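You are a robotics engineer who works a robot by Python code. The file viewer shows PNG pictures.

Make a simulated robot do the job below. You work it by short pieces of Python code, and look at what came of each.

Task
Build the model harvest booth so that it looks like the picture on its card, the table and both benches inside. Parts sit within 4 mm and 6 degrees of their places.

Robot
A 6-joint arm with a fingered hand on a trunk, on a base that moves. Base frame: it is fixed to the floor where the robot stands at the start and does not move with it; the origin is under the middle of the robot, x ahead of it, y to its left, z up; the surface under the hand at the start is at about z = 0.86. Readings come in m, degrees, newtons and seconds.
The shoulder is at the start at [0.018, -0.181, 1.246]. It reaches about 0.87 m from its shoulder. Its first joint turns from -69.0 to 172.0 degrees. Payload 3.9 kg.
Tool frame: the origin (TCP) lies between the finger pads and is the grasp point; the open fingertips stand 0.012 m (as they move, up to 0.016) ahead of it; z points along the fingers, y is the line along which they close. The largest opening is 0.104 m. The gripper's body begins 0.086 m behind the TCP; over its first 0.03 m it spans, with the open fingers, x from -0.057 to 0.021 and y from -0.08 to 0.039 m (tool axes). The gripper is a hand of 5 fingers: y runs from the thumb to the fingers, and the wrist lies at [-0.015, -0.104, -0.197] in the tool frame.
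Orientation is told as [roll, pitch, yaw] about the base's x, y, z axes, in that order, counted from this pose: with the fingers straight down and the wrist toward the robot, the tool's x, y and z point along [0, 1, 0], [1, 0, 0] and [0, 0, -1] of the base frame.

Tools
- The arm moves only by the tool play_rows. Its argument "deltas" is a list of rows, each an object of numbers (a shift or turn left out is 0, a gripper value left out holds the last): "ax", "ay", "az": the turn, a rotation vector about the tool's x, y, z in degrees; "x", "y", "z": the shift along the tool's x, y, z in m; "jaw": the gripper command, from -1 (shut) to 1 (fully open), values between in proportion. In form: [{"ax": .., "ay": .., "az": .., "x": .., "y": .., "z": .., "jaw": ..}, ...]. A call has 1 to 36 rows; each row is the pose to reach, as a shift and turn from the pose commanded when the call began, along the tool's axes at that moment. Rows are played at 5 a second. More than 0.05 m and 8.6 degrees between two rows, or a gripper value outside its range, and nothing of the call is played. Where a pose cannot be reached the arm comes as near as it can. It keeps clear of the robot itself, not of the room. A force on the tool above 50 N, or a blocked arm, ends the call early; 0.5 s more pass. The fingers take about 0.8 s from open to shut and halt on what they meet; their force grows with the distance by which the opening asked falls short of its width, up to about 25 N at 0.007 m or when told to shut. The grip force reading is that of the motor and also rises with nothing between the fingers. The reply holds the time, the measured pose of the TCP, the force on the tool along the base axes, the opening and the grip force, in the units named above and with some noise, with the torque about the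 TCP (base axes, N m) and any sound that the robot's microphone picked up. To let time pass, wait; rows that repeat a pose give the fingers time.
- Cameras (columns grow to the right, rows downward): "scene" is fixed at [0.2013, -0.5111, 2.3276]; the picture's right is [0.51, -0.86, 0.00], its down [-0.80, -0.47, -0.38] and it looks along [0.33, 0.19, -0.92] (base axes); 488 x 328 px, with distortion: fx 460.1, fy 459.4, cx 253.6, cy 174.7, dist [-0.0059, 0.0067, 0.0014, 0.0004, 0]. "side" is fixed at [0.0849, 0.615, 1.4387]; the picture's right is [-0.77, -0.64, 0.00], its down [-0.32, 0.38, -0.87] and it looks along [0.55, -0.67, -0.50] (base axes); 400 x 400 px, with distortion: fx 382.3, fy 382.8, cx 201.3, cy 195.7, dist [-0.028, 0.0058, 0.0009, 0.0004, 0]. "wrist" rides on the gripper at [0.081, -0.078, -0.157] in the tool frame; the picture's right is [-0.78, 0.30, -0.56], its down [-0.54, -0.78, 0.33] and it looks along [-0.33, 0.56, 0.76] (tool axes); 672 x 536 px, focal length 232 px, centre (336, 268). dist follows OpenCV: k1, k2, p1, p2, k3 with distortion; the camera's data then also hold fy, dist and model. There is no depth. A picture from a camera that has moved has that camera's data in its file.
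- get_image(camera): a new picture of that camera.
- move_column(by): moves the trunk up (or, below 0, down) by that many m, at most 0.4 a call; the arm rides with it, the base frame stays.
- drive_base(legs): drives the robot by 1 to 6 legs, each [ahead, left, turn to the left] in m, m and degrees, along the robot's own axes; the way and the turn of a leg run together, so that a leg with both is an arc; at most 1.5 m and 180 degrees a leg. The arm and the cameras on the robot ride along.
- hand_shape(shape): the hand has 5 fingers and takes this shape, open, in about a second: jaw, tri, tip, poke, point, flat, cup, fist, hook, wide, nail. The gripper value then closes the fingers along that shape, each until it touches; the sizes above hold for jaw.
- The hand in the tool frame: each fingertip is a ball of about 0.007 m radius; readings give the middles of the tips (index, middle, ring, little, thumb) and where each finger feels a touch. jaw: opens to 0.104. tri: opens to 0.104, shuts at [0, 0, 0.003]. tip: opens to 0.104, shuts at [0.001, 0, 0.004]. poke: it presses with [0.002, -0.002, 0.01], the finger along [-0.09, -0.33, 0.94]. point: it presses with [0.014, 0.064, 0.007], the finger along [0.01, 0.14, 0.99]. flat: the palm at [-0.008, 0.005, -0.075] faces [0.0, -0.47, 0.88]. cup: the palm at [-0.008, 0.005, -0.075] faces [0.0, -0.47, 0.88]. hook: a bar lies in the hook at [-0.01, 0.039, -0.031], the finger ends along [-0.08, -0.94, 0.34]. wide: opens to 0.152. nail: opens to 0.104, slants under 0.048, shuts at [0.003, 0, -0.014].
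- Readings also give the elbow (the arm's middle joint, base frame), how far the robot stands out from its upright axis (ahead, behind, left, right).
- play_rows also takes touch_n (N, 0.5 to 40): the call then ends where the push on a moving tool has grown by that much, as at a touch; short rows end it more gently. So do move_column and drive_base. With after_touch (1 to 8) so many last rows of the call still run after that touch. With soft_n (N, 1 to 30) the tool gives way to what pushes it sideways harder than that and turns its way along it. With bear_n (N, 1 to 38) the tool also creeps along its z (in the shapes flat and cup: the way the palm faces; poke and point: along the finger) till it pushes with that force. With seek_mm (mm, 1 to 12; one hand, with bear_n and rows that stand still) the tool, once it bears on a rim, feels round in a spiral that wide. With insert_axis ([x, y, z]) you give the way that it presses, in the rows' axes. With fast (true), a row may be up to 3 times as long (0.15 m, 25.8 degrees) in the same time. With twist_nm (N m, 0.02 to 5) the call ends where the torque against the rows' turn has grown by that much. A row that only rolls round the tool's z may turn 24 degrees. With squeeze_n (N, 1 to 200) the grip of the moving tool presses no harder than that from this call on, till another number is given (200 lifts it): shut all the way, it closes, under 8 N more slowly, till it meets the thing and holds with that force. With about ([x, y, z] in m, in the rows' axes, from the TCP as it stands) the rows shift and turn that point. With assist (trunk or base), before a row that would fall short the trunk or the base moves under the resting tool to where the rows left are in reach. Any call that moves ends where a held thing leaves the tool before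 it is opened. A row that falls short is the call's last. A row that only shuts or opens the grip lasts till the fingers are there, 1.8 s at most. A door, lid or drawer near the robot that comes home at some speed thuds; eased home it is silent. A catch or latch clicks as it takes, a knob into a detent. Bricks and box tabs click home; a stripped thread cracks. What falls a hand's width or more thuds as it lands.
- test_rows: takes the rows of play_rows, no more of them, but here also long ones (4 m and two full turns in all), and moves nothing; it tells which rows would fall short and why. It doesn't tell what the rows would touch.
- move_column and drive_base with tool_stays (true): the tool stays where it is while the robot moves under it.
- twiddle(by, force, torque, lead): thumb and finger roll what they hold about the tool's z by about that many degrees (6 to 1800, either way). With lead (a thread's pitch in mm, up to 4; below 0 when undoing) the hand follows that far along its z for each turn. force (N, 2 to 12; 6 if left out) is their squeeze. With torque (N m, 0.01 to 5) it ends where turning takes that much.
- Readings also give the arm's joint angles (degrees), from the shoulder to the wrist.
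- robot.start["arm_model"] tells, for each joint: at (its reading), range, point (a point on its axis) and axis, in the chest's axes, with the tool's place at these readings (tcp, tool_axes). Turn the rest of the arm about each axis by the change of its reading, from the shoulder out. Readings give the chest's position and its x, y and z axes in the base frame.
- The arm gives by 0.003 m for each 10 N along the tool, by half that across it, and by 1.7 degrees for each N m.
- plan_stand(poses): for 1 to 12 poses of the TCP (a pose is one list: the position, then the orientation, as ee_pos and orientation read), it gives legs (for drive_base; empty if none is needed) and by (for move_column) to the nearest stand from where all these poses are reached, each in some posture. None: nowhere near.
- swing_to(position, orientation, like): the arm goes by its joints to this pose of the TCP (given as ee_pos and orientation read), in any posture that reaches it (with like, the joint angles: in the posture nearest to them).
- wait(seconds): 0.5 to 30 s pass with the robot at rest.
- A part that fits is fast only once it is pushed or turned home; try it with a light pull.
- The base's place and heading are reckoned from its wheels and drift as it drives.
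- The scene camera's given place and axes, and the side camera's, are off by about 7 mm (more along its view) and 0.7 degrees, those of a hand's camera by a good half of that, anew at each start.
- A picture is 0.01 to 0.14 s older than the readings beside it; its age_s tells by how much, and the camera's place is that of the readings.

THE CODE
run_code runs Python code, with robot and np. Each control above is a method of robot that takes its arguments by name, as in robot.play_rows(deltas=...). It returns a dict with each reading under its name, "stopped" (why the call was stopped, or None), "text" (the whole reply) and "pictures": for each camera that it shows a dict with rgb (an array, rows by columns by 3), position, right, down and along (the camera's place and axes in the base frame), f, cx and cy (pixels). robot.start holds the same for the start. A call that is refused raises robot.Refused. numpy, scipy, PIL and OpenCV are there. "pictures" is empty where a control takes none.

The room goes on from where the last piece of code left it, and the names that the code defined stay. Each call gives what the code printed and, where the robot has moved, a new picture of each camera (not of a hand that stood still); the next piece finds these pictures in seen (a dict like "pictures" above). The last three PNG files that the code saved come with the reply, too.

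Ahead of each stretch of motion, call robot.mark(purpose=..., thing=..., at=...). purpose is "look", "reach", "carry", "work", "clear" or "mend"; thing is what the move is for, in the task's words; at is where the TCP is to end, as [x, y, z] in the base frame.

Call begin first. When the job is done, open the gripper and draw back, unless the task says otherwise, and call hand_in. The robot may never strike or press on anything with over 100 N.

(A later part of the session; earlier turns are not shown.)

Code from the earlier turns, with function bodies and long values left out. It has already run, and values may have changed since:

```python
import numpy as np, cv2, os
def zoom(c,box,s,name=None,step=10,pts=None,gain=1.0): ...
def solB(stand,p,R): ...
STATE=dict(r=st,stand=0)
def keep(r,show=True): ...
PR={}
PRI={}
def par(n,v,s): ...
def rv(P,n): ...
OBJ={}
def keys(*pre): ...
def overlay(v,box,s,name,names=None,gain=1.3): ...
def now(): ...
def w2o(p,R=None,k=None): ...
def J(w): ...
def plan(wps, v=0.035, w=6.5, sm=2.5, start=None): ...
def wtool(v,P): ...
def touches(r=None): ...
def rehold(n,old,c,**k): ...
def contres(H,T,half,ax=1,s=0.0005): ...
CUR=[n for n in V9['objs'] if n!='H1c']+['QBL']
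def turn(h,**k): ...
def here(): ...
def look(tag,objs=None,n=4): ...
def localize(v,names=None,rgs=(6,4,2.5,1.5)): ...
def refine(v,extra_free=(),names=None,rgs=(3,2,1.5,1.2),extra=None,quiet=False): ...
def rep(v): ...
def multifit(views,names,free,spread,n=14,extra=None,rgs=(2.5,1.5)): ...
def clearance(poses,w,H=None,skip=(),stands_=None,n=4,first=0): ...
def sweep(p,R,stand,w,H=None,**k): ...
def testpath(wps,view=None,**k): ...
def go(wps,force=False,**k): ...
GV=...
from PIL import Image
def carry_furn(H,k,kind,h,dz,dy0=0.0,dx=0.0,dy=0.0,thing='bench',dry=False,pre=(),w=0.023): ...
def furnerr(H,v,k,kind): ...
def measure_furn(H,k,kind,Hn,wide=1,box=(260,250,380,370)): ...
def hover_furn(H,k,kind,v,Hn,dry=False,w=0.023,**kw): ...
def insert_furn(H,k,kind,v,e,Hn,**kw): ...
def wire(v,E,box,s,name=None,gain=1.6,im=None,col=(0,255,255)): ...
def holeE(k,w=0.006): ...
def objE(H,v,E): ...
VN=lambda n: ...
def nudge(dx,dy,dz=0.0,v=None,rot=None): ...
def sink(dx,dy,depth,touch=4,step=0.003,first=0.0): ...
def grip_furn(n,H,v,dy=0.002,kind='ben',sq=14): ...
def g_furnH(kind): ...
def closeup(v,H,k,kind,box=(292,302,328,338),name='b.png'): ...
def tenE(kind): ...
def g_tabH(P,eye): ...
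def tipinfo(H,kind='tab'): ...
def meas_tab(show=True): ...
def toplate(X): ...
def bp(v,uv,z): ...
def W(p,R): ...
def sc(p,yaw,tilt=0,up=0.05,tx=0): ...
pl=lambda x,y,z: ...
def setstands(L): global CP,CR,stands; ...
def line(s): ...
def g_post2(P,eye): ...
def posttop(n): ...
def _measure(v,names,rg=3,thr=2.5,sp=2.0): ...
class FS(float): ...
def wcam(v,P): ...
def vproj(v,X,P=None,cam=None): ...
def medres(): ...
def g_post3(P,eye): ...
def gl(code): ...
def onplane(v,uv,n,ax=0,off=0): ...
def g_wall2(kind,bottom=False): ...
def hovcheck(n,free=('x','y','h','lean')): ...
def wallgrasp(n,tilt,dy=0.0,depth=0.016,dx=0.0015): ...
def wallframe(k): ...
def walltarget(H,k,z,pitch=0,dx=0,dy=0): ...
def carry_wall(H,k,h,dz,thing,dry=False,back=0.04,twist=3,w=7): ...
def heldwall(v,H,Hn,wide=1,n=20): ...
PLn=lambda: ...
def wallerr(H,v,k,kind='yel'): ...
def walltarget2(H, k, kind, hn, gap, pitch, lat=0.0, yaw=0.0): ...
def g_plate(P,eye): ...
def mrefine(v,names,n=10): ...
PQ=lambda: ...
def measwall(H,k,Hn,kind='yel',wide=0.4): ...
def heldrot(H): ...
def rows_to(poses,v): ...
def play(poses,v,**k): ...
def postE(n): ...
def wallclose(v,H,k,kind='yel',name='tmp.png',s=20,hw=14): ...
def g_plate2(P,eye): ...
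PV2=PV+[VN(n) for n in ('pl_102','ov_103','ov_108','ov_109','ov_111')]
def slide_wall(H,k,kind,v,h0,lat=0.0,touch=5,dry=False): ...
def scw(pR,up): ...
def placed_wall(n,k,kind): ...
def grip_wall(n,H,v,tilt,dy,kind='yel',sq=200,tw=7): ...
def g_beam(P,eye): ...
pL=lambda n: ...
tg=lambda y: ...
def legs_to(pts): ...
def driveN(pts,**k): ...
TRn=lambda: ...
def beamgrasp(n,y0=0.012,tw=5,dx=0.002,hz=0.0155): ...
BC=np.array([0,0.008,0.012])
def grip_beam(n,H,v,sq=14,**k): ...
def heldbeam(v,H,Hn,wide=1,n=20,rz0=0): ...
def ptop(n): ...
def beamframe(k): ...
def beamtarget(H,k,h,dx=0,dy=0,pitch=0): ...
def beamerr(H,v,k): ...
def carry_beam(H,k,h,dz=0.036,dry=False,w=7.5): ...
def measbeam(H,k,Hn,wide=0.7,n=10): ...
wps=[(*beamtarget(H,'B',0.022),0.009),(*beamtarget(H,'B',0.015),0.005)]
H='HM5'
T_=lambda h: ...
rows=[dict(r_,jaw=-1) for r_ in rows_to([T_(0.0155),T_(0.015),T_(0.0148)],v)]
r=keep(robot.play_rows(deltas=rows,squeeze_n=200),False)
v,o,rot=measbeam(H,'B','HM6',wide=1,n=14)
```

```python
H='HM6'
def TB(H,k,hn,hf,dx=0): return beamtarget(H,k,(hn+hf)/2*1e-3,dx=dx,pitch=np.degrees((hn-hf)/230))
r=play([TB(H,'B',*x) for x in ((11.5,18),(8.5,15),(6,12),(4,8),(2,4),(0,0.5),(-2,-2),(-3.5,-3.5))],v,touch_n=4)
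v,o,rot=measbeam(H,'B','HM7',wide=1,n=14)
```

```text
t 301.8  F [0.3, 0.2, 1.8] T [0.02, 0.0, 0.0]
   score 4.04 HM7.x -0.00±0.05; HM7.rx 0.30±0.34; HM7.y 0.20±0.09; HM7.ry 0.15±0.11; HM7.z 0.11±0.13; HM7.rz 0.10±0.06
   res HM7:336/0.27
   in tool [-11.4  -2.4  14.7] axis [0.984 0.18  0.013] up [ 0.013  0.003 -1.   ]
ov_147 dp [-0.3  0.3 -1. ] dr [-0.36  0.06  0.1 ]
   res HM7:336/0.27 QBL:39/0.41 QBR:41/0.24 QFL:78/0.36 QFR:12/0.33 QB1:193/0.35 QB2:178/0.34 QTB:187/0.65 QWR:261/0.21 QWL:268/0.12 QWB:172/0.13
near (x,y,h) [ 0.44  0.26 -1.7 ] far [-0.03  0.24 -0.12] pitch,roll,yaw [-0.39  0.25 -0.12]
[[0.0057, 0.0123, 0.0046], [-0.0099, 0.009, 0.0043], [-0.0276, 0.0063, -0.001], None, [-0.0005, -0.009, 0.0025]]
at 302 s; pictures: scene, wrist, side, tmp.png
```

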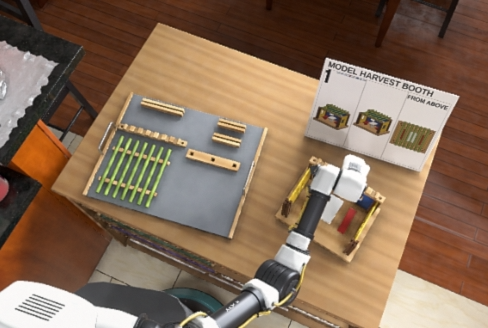

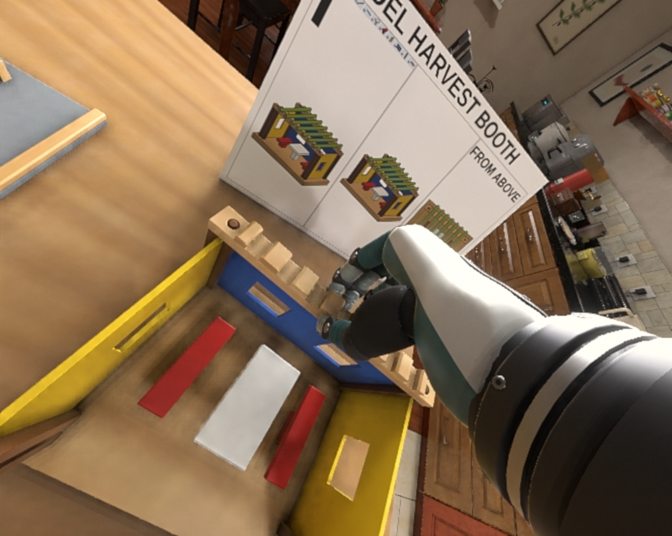

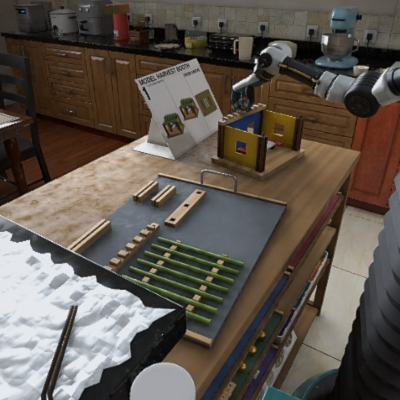

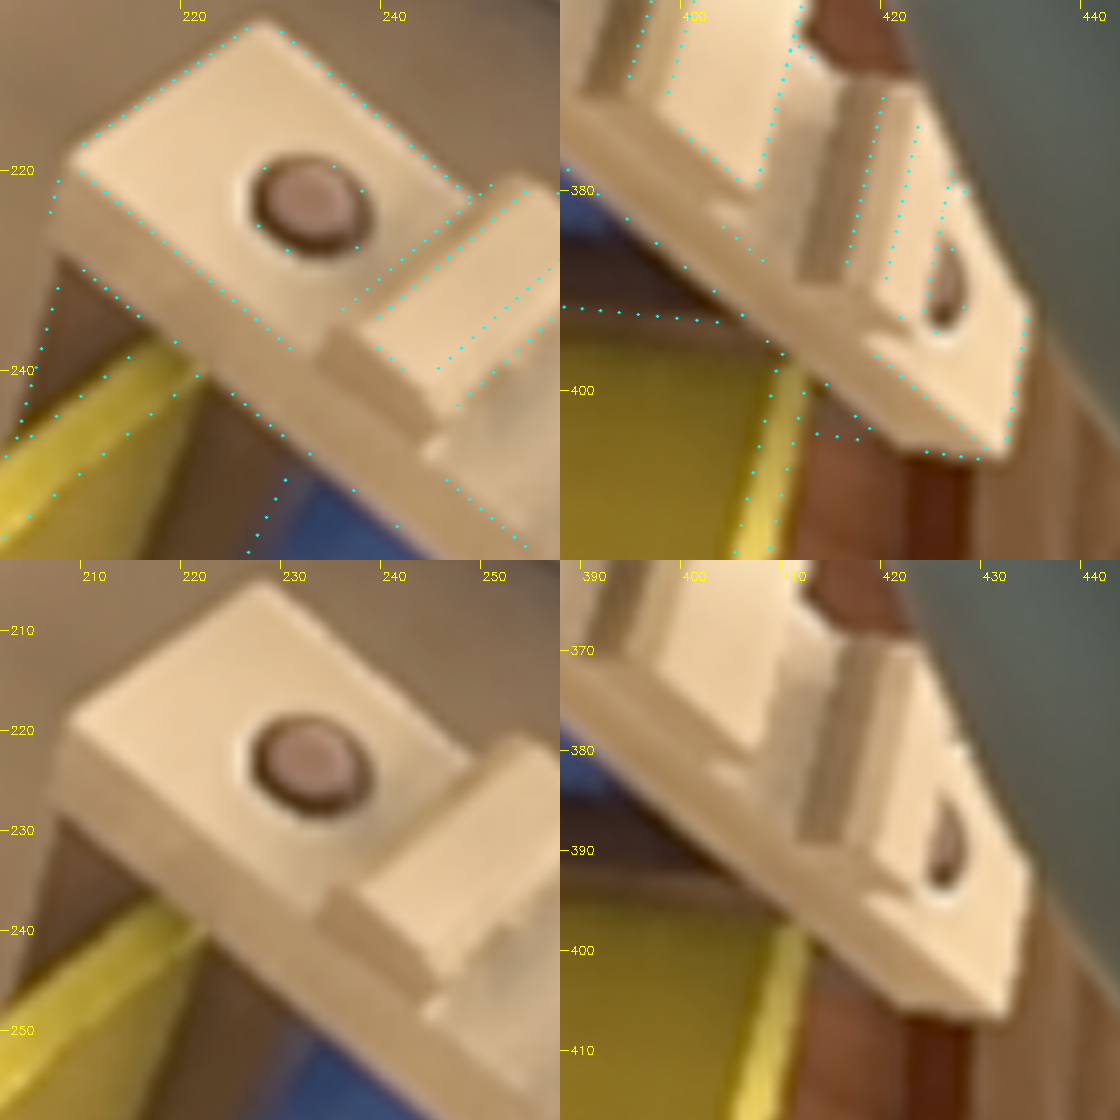

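```python
def placed_beam(n,k):
    for a in 'xyz': par(n+'.'+a,0,0.0005); par(n+'.r'+a,0,0.3)
    def pose(P,v=None):
        p,R=OBJ['plate']['pose'](P); hx=P['plate.hx']/2*(1 if k=='B' else -1)
        return p+R@[hx+P[n+'.x'],P[n+'.y'],P['post.L']+P[n+'.z']],R@rv(P,n)
    OBJ[n]=dict(g=g_beam,pose=pose); CUR.append(n)
p0,R0=now(); print(p0)
placed_beam('QMB','B')
tgt=p0+[-0.015,0,0.055]
a=sweep(tgt,R0,(*here(),68),0.032); assert a>0.02
robot.mark(purpose='clear',thing='notched beam',at=tgt.tolist())
r=go([(p0+[0,0,0.022],R0,0.015),(tgt,R0)],pre=[dict(jaw=J(0.034))],sm=1.5)
v=look('rel'); mrefine(v,[n for n in PQ() if n!='QMB'],n=6); refine(v,extra_free=keys('QMB'),names=PQ()); PV2.append(v)
overlay(v,(130,170,480,470),3.2,'a.png',gain=1.3)
g,gR=beamgrasp('MN',tw=10)
for h in range(58,86,4):
    print(h,[None if x is None else (round(float(x[1]),3),round(x[2])) for x in (solB((*here(),h),g+[0,0,z],gR) for z in (0,0.05,0.12))])
clearance([(g,gR)],0.032,n=6)
```

```text
[ 0.7995 -0.4829  1.0142]
   base gap 0.037   clear: hand-QMB 38mm@0, hand-QBL 47mm@4, hand-QWL 61mm@4, hand-QWB 61mm@0
rows 4 err 0.0000 sv 0.066 margin 38 maxdq 6 elbowz 1.162 W1z 1.219 qend [ 40.  37.  71.  30. -77.   2.]
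  t 303.9 stop:  F [-0.2, -0.3, 0.0] w 0.0344 gf 0.0 miss [-0.3 -0.8 -1.5] [ 0.37  0.25 -0.02] []
rel_148 dp [-0.8  0.7 -1.8] dr [-0.18 -0.11  0.18]
   res QBL:30/0.50 QBR:28/0.20 QFL:154/0.23 QFR:47/0.06 QB1:151/0.37 QB2:137/0.30 QTB:162/0.48 QWR:242/0.20 QWL:254/0.11 QWB:138/0.14
rel_148 dp [-0.8  0.6 -1.8] dr [-0.17 -0.11  0.18]
QMB.x -0.22±0.13; QMB.rx -0.30±0.12; QMB.y 0.41±0.08; QMB.ry -0.03±0.25; QMB.z -0.34±0.21; QMB.rz -0.07±0.07
   res QBL:30/0.51 QBR:28/0.20 QFL:154/0.23 QFR:47/0.06 QB1:151/0.37 QB2:137/0.30 QTB:162/0.49 QWR:242/0.20 QWL:254/0.11 QWB:138/0.13 QMB:304/0.23
58 [(0.06, 25), (0.078, 25), (0.092, 25)]
62 [(0.072, 29), (0.087, 29), (0.097, 30)]
66 [(0.081, 33), (0.093, 34), (0.1, 35)]
70 [(0.088, 38), (0.097, 39), (0.1, 33)]
74 [(0.094, 43), (0.098, 42), (0.096, 31)]
78 [(0.096, 48), (0.096, 41), (0.087, 30)]
82 [(0.095, 48), (0.089, 40), (0.075, 30)]
   clear: hand-MN 3mm@0, hand-tray 3mm@0, hand-L3 4mm@0, hand-tabletop 9mm@0, hand-L2 18mm@0, hand-L4 21mm@0
at 304 s; pictures: scene, wrist, side, a.png
```

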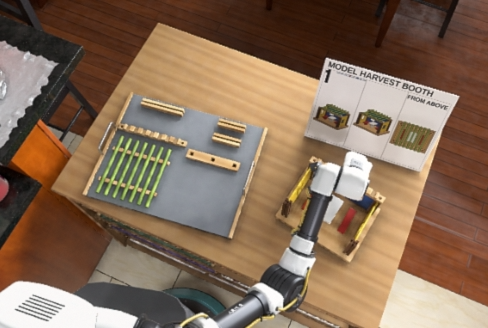

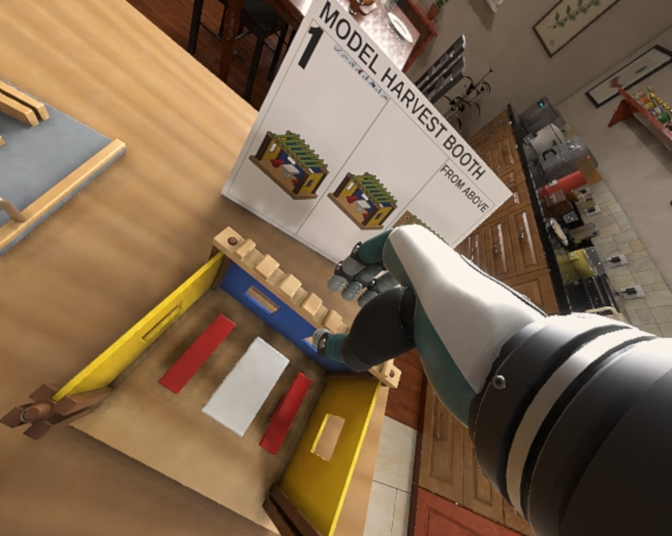

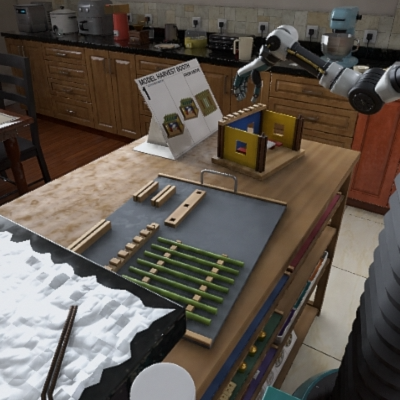

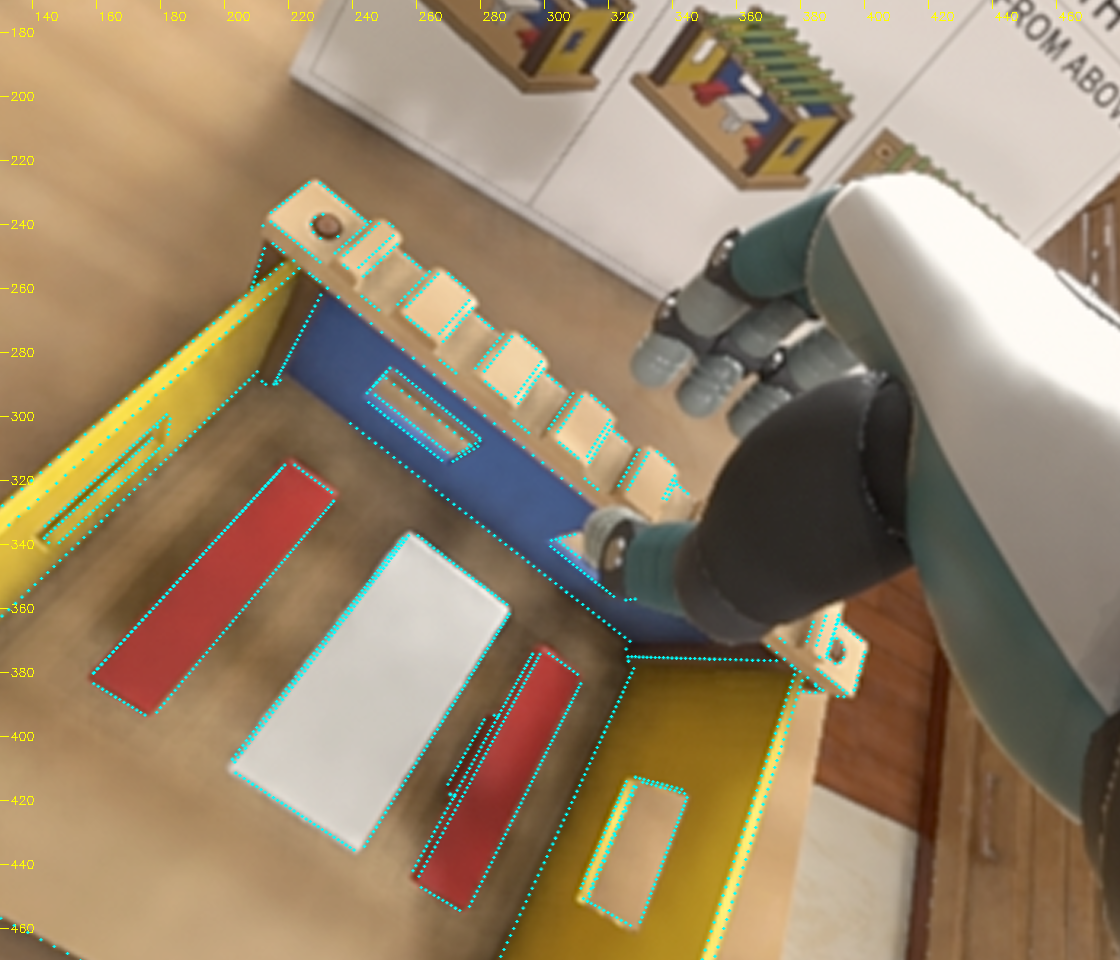

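```python
BK=dict(tw=9.5,dx=0.0015)
robot.mark(purpose='reach',thing='second notched beam',at=beamgrasp('MN',**BK)[0].tolist())
r=turn(63)
v=look('st'); localize(v,TRn(),rgs=(10,7,4,2.5,1.5)); GV.append(v); overlay(v,(0,100,460,536),2.4,'b.png')
g,gR=beamgrasp('MN',**BK); p0,R0=now()
wps=[(g+[0,0,0.07],gR),(g+[0,0,0.032],gR,0.018)]
st_,out=plan(wps,w=7.5,start=w2o(*wtool(v,PR))); a=clearance(out,0.034); ok=testpath(wps,view=v,w=7.5); clearance([(g,gR)],0.032,n=6)
```

```text
stopped: None | clock=306.4 ee_pos=[0.7945, 0.0604, 1.0669] orient=[1.3, 0.3, 48.2] ft_for=[0.5, 0.6, 0.3] torque=[0.02, 0.01, 0.01] grippe=0.0344 grasp_=0.1 joint=[39.3, 37.4, 0.0, 72.5, 30.5, -77.9, 2.6] robot=[0.0629, -0.1954, 62.2]
st24.x -0.95±1.26; st24.y 6.46±1.05; st24.h 0.65±0.11; v_st_149.z 0.96±0.23
   res tray:97/0.19 MN:497/0.19
   clear: hand-MN 19mm@10, hand-L3 26mm@10, hand-L2 34mm@10, hand-tray 35mm@10
rows 11 err 0.0000 sv 0.073 margin 29 maxdq 8 elbowz 1.106 W1z 1.088 qend [ 38.   6.  54. -18. -63.  41.]
   test: every row is in reach
   clear: hand-MN 3mm@0, hand-L3 3mm@0, hand-tray 3mm@0, hand-tabletop 9mm@0, hand-L2 18mm@0, hand-L4 21mm@0
at 306 s; pictures: scene, wrist, side, b.png
```

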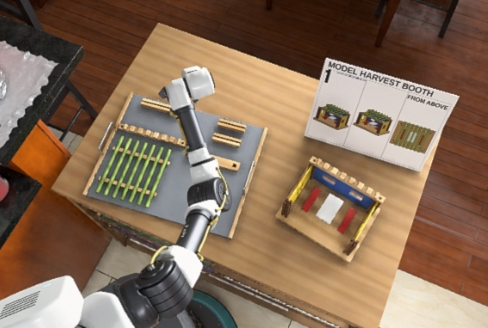

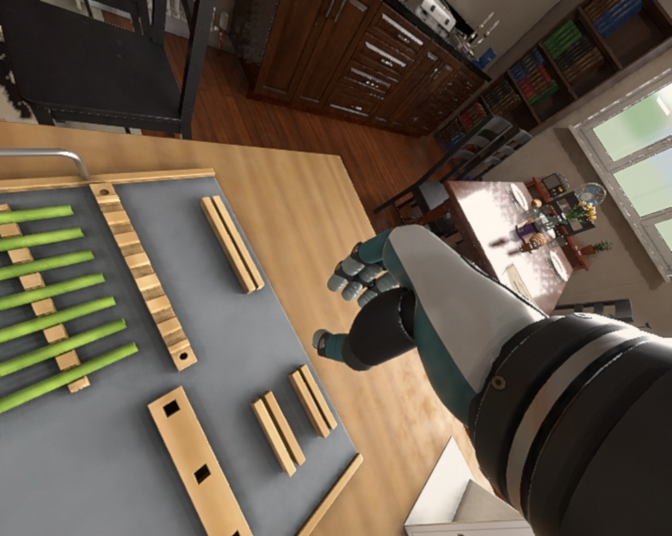

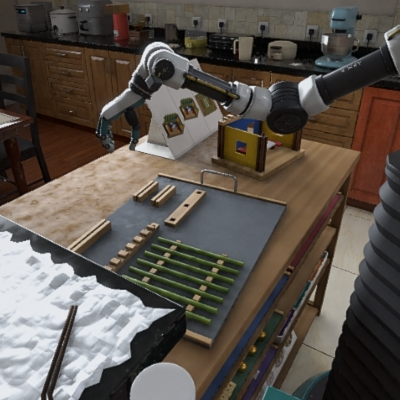

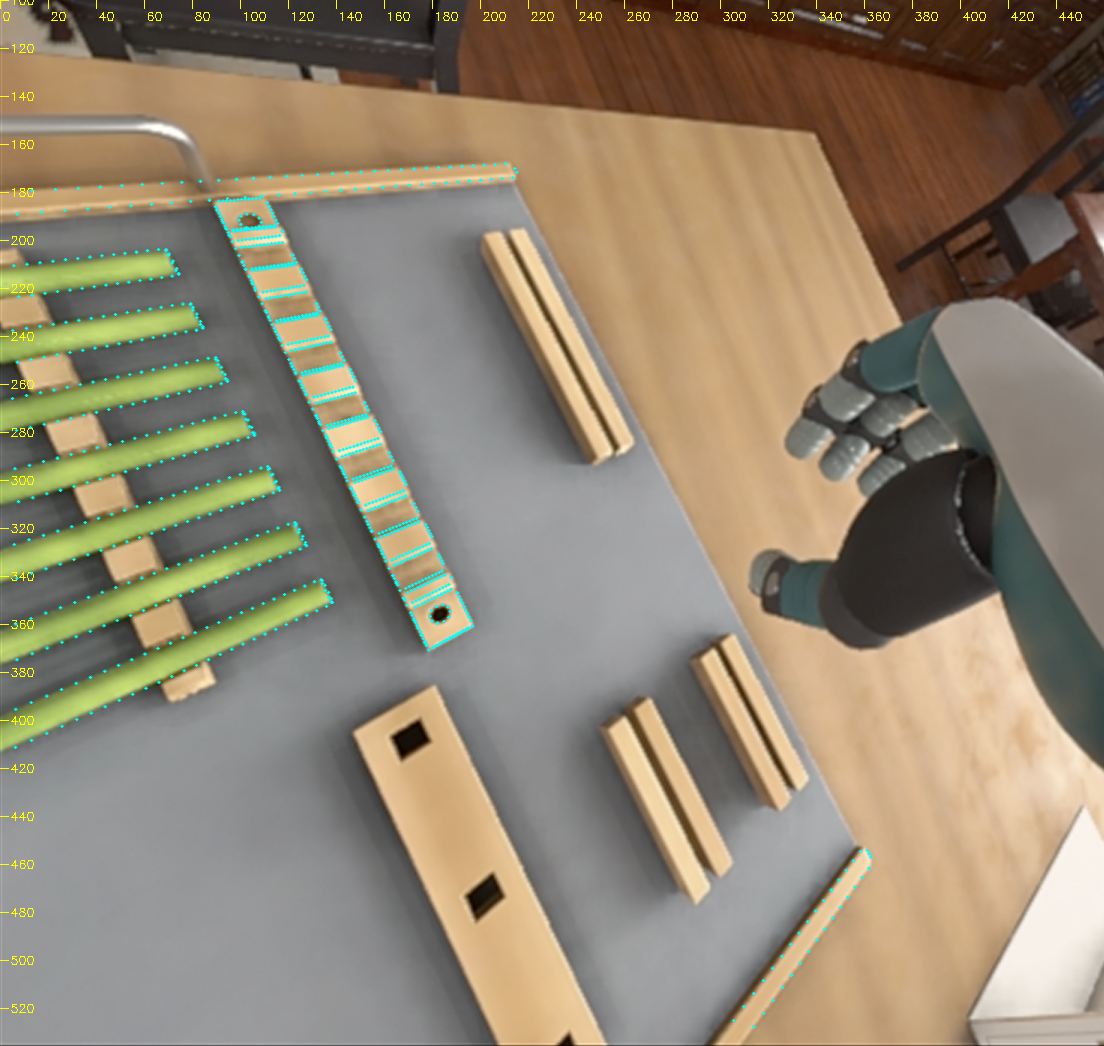

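```python
BK=dict(tw=9.5,dx=0.002)
g,gR=beamgrasp('MN',**BK)
wps=[(g+[0,0,0.07],gR),(g+[0,0,0.032],gR,0.018)]
r=go(wps,w=7.5,view=v,jaw=[(0,J(0.0305)),(2,J(0.0305))])
v=hovcheck('MN',free=('x','y','h')); overlay(v,(120,150,560,536),2.5,'a.png')
g,gR=beamgrasp('MN',**BK); p,R=w2o(*wtool(v,PR)); print((R.T@(g-p)*1e3).round(1)); print(np.array(r['fingertips'])); clearance([(g,gR)],r['gripper_width'],n=6)
```

```text
rows 11 err 0.0000 sv 0.073 margin 29 maxdq 8 elbowz 1.106 W1z 1.088 qend [ 38.   6.  54. -18. -63.  41.]
  t 308.8 stop:  F [0.6, -0.5, -0.2] w 0.032 gf 0.0 miss [ 0.4  2.5 -0.9] [0.11 0.1  0.06] []
hov_150 dp [ 0.6 -0.6  0.8] dr [ 0.01  0.02 -0.04]
hov_150 dp [ 0.7 -0.7  0.6] dr [ 0.1   0.1  -0.02]
MN.x 660.46±0.36; MN.y 183.93±0.15; MN.h 13.51±0.07
   res tray:71/0.50 MN:376/0.15
[-1.3 -1.6 31.7]
[[ 0.006   0.0224  0.0043]
 [-0.0106  0.0212  0.0044]
 [-0.0279  0.0225  0.0004]
 [-0.0419  0.0246 -0.0124]
 [ 0.0005 -0.0229  0.0022]]
   clear: hand-MN 3mm@0, hand-tray 3mm@0, hand-L3 4mm@0, hand-tabletop 9mm@0, hand-L2 18mm@0, hand-L4 21mm@0
at 309 s; pictures: scene, wrist, side, a.png
```

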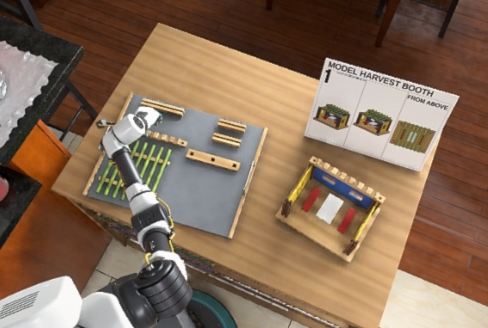

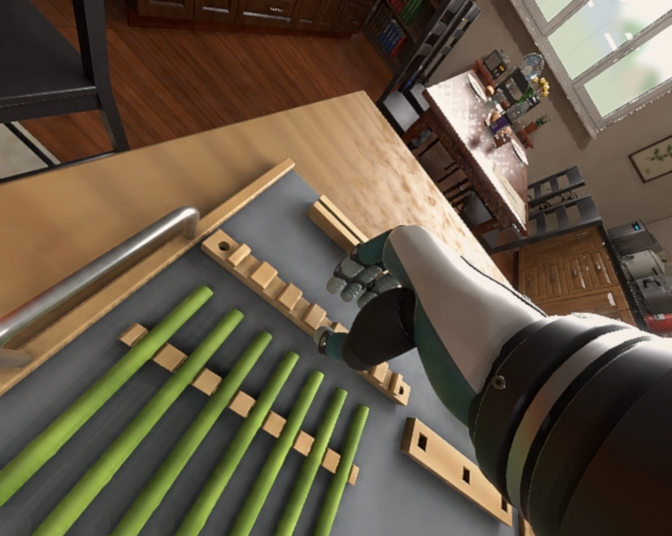

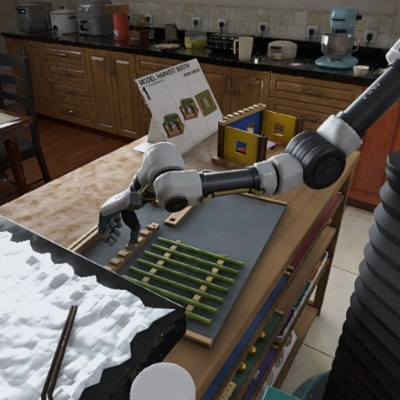

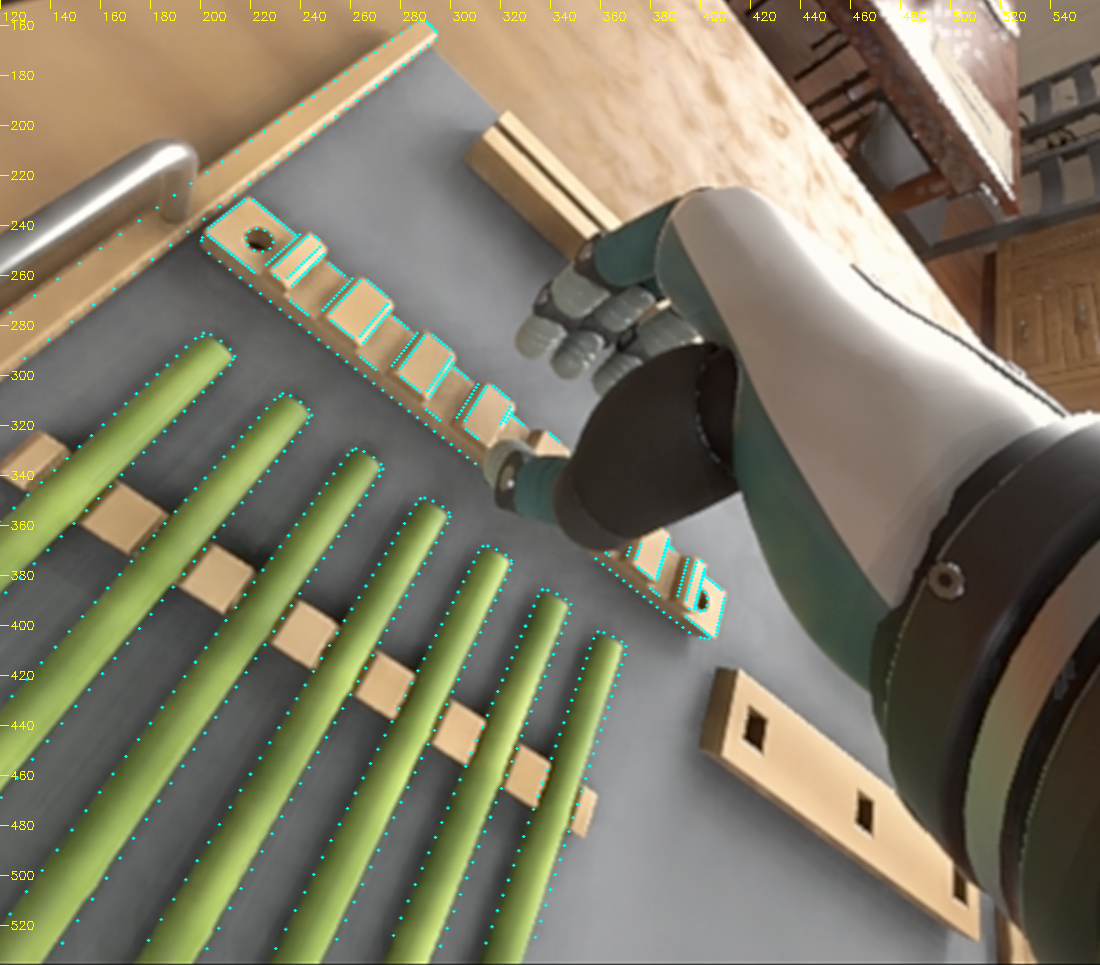

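```python
BK=dict(tw=9.5,dx=0.0015)
v=grip_beam('MN','HN1',v,sq=200,**BK); heldbeam(v,'HN1','HN2',wide=0.7,n=8)
for h in (-6,-3,0,3,6,9,12):
    s_=(*here(),h); print(h,[None if x is None else (round(float(x[1]),3),round(x[2])) for x in (solB(s_,*beamtarget('HN2','F',z)) for z in (0,0.036,0.07))])
```

```text
rows 8 err 0.0001 sv 0.072 margin 29 maxdq 1 elbowz 1.106 W1z 1.055 qend [ 38.   6.  48. -20. -57.  44.]
  t 310.9 stop:  F [0.2, -0.4, -0.2] w 0.032 gf 0.1 miss [-0.3 -2.2 -1.4] [-0.34 -0.16 -0.23] []
[None, None, None, None, None]
low_151 dp [-0.1  0.3  1.2] dr [ 0.09  0.11 -0.03]
grasp point in tool [ 1.6  1.  -0.2]
grip 0.0152 17.4 [0.7, -0.8, 0.4] [0.02, 0.0, 0.0] [None, [-0.01, 0.0053, 0.0035], [-0.0275, 0.0022, 0.0012], None, [-0.0008, -0.0141, 0.0031]]
[[ 0.0057  0.0155  0.004 ]
 [-0.0109  0.0107  0.0041]
 [-0.028   0.0081  0.0016]
 [-0.0431  0.0116 -0.0123]
 [ 0.0001 -0.0213  0.0033]]
grip_152 dp [ 0.9  0.4 -1.1] dr [-0.   -0.05  0.01]
   score 4.29 HN1.x -0.67±0.04; HN1.rx -0.70±0.34; HN1.y -2.59±0.08; HN1.ry -0.43±0.09; HN1.z 0.31±0.12; HN1.rz -0.42±0.05
   res tray:70/0.35 HN1:378/0.18
   score 4.29 HN2.x -0.01±0.04; HN2.rx 0.01±0.34; HN2.y -0.04±0.08; HN2.ry 0.02±0.09; HN2.z -0.05±0.12; HN2.rz -0.01±0.05
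   res tray:70/0.35 HN2:379/0.17
   in tool [-10.1  -6.3  16.6] axis [ 0.988  0.153 -0.002] up [-0.   -0.01 -1.  ]
-6 [(0.109, 24), (0.108, 24), (0.106, 21)]
-3 [(0.106, 28), (0.104, 25), (0.101, 20)]
0 [(0.103, 30), (0.099, 24), (0.096, 19)]
3 [(0.098, 30), (0.094, 24), (0.09, 19)]
6 [(0.093, 30), (0.087, 25), (0.083, 20)]
9 [(0.086, 31), (0.08, 26), (0.075, 21)]
12 [(0.078, 33), (0.072, 28), (0.066, 23)]
at 312 s; pictures: scene, wrist, side, a.png
```

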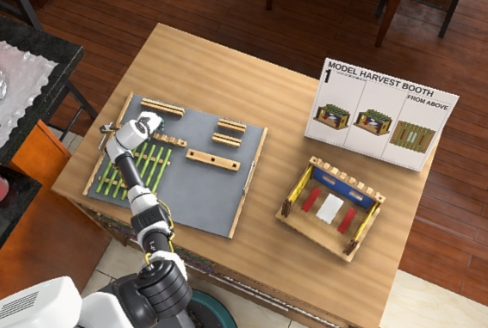

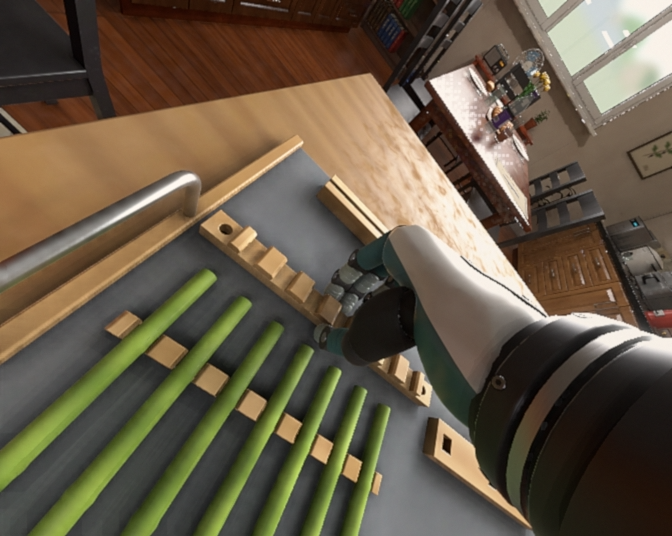

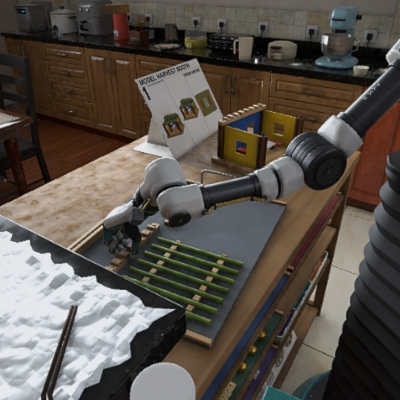

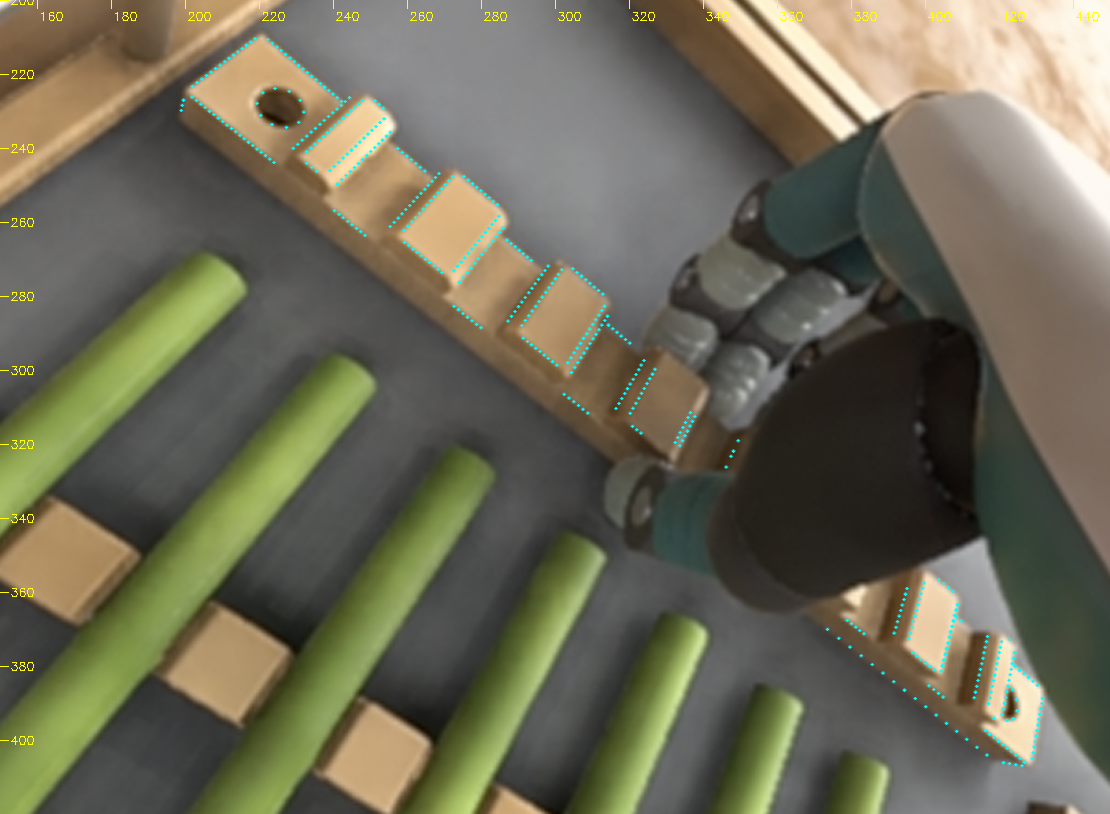

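```python
print(solB((*here(),5),*beamtarget('HN2','F',0)))
u=carry_beam('HN2','F',5); print(STATE['r']['grasp_force'],np.array(STATE['r']['fingertips']))
heldbeam(u,'HN2','HN3',wide=1.3); overlay(u,(150,180,450,420),3.7,'a.png',names=['HN3'],gain=1.2)
p0,R0=now(); sweep(p0,R0,(*here(),5),0.016,'HN3')
```

```text
(array([ 25.9631,  18.0183,   0.    ,  96.1131,  18.1368, -85.2925,   1.3237]), np.float64(0.09446360385076348), np.float64(29.707455544728276))
   clear: held-handleL 21mm@4, held-L6 63mm@4, held-L5 63mm@4, held-L4 63mm@4
   base gap 0.032   clear: held-QFL 25mm@23, held-QFR 26mm@24, hand-QFL 34mm@20, held-QWL 38mm@24
rows 11 err 0.0001 sv 0.074 margin 25 maxdq 8 elbowz 1.085 W1z 1.059 qend [ 30.  19.  98.  19. -90.   2.]
   test: every row is in reach
rows 11 err 0.0001 sv 0.074 margin 25 maxdq 8 elbowz 1.085 W1z 1.059 qend [ 30.  19.  98.  19. -90.   2.]
  t 314.8 stop:  F [0.0, 0.2, 0.3] w 0.0108 gf 24.7 miss [-3.3 -0.7 -2.8] [ 0.24 -0.01  0.03] []
[[0.0038, 0.0101, 0.0042], [-0.0105, 0.0061, 0.0031], [-0.0268, 0.0025, 0.0003], None, [0.0005, -0.0127, 0.0032]]
24.7 [[ 0.0024  0.0125  0.0036]
 [-0.0107  0.011   0.0029]
 [-0.0283  0.0072  0.0001]
 [-0.0415  0.0089 -0.0122]
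 [ 0.0008 -0.0167  0.0037]]
   score 3.30 HN3.x -0.03±0.05; HN3.rx 0.40±0.52; HN3.y -0.97±0.10; HN3.ry -1.24±0.13; HN3.z -0.29±0.14; HN3.rz 3.01±0.06
   res HN3:319/0.33
   in tool [-10.3  -7.7  16.1] axis [0.979 0.205 0.021] up [ 0.022 -0.003 -1.   ]
   base gap 0.032   clear: held-QFL 20mm@23, held-QFR 25mm@24, hand-QFL 30mm@20, held-QWL 34mm@24
at 315 s; pictures: scene, wrist, side, a.png
```

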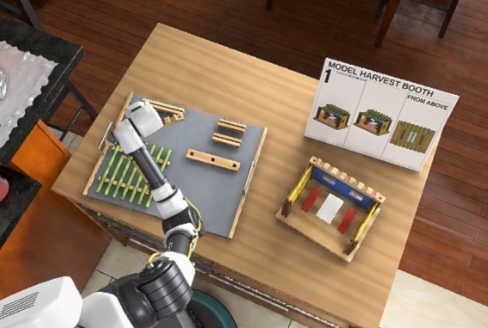

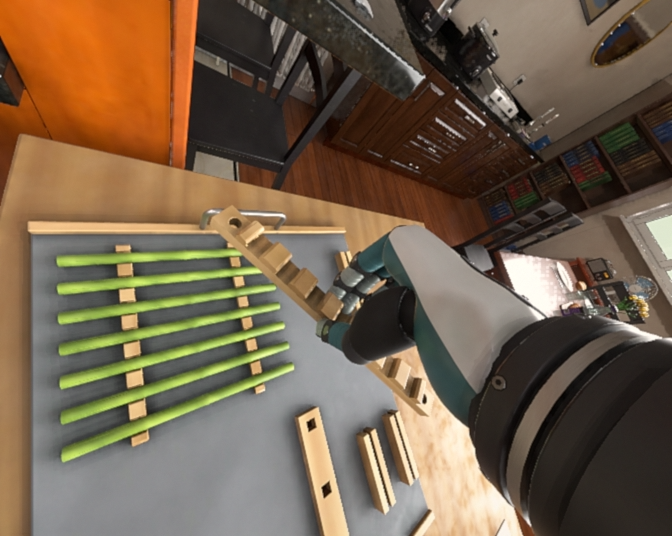

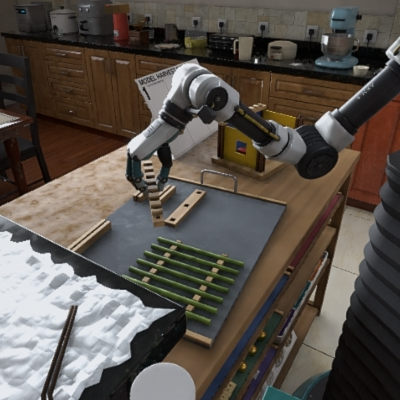

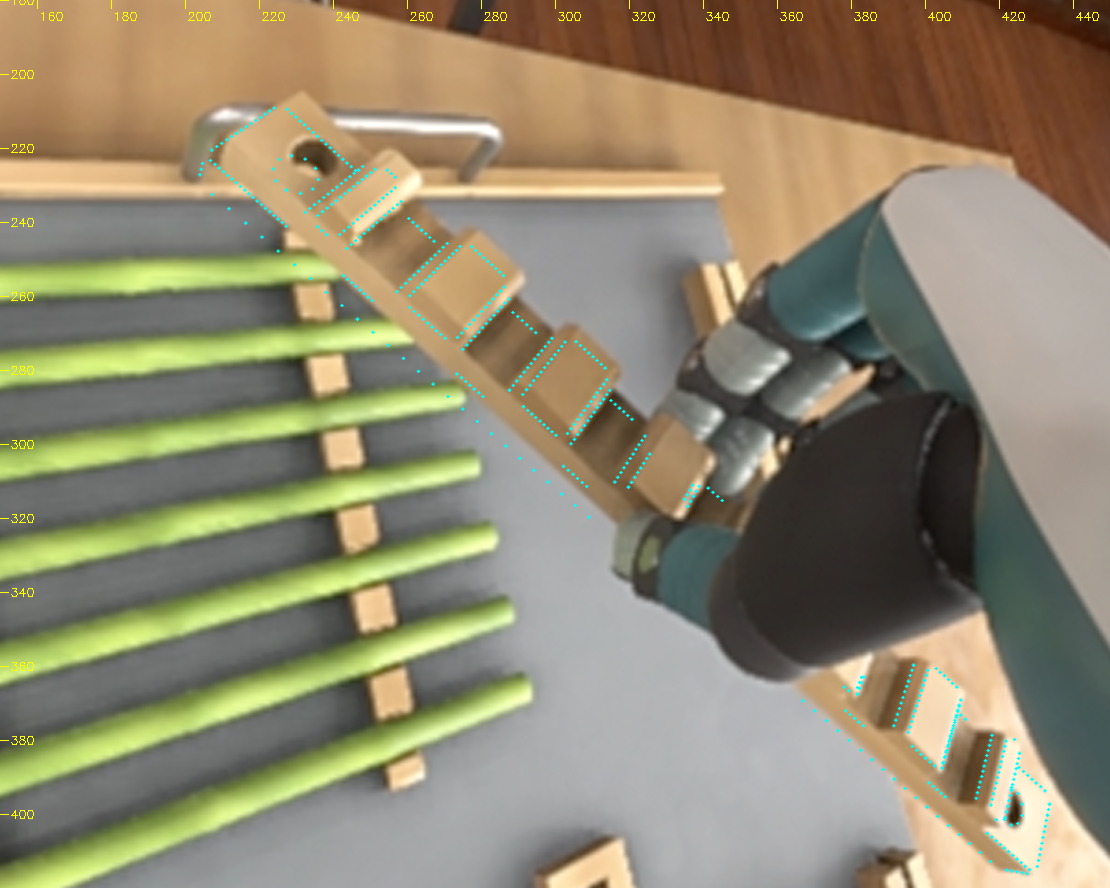

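```python
def heldbeam(v,H,Hn,wide=1,n=20,rz0=0,y0=0):
    rehold(Hn,H,BC,sp=0.002,sr=4*wide); PR[Hn+'.rz']=rz0; PR[Hn+'.y']=y0; v['objs']=[m for m in v['objs'] if m[0]!='H']+[Hn]
    multifit([v],[Hn],keys(Hn),dict(x=.0007,y=.001*wide,z=.0005,rx=2*wide,ry=1*wide,rz=1.2*wide),n=n,extra=contres(Hn,touches(),0,ax=0,s=0.001),rgs=(3,2,1.5)); rep(v)
    a,B=OBJ[Hn]['loc'](PR); print('   in tool',(a*1e3).round(1),'axis',B[:,1].round(3),'up',B[:,2].round(3))
heldbeam(u,'HN3','HN4',wide=1,rz0=1,y0=0.0025); overlay(u,(150,180,450,420),3.7,'b.png',names=['HN4'],gain=1.2)
p0,R0=now(); a=sweep(p0,R0,(*here(),5),0.016,'HN4'); assert a>0.015
r=turn(5); print(touches())
v=look('st',CUR+['HN4']); localize(v,PLn(),rgs=(10,7,4,2.5,1.5)); mrefine(v,PQ()); heldbeam(v,'HN4','HN5',wide=0.8,n=14); beamerr('HN5',v,'F'); overlay(v,(150,120,480,450),3.3,'a.png')
```

```text
score 3.85 HN4.x -0.64±0.05; HN4.rx 0.33±0.36; HN4.y 2.83±0.08; HN4.ry 0.18±0.11; HN4.z -0.09±0.12; HN4.rz 1.41±0.05
   res HN4:396/0.25
   in tool [-10.9  -5.2  16. ] axis [0.973 0.229 0.019] up [ 0.019  0.004 -1.   ]
   base gap 0.032   clear: held-QFL 20mm@24, held-QFR 25mm@24, hand-QFL 30mm@20, held-QWL 34mm@24
stopped: None | clock=317.9 ee_pos=[0.649, -0.4635, 1.05] orient=[0.1, 0.3, 7.1] ft_for=[0.3, -1.2, -0.9] torque=[0.03, 0.0, 0.0] grippe=0.0094 grasp_=25.2 joint=[29.2, 18.3, 0.0, 98.6, 18.6, -90.5, 2.0] robot=[0.0646, -0.1971, 6.2]
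    touch: [[0.0069, 0.0082, 0.0038], [-0.0107, 0.0074, 0.0034], [-0.0274, 0.0064, 0.0005], -, [-0.0025, -0.0122, 0.0025]]
[[0.0069, 0.0082, 0.0038], [-0.0107, 0.0074, 0.0034], [-0.0274, 0.0064, 0.0005], None, [-0.0025, -0.0122, 0.0025]]
st25.x -1.33±1.05; st25.y 6.22±1.00; st25.h 0.77±0.10; v_st_154.z -0.44±0.12
   res plate:148/0.11 tray:102/0.34 QBL:41/0.55 QFL:79/0.31 QFR:104/0.11 QB1:31/0.33 QB2:11/0.40 QTB:50/0.33 QWR:7/0.69 QWL:97/0.22 QWB:75/0.20 QMB:112/0.22
st_154 dp [-0.1 -0.2 -0.3] dr [-0.13  0.09  0.09]
   res plate:148/0.29 tray:102/0.38 QBL:41/0.54 QFL:76/0.25 QFR:104/0.11 QB1:31/0.23 QB2:11/0.33 QTB:48/0.33 QWR:6/0.65 QWL:92/0.24 QWB:68/0.20 QMB:110/0.19
   score 2.20 HN5.x -0.83±0.08; HN5.rx 1.69±0.90; HN5.y -0.54±0.17; HN5.ry -0.34±0.23; HN5.z -0.48±0.25; HN5.rz -1.54±0.11
   res plate:148/0.29 tray:102/0.38 QBL:41/0.54 QFL:76/0.25 QFR:104/0.11 QB1:31/0.23 QB2:11/0.33 QTB:48/0.33 QWR:6/0.65 QWL:92/0.24 QWB:68/0.20 QMB:110/0.19 HN5:196/0.55
   in tool [-11.8  -5.8  15.4] axis [0.979 0.202 0.031] up [ 0.025  0.032 -0.999]
near (x,y,h) [ 9.2  11.13 30.64] far [ 4.26 11.48 38.2 ] pitch,roll,yaw [-1.87  2.01 -1.26]
at 318 s; pictures: scene, wrist, side, b.png, a.png
```

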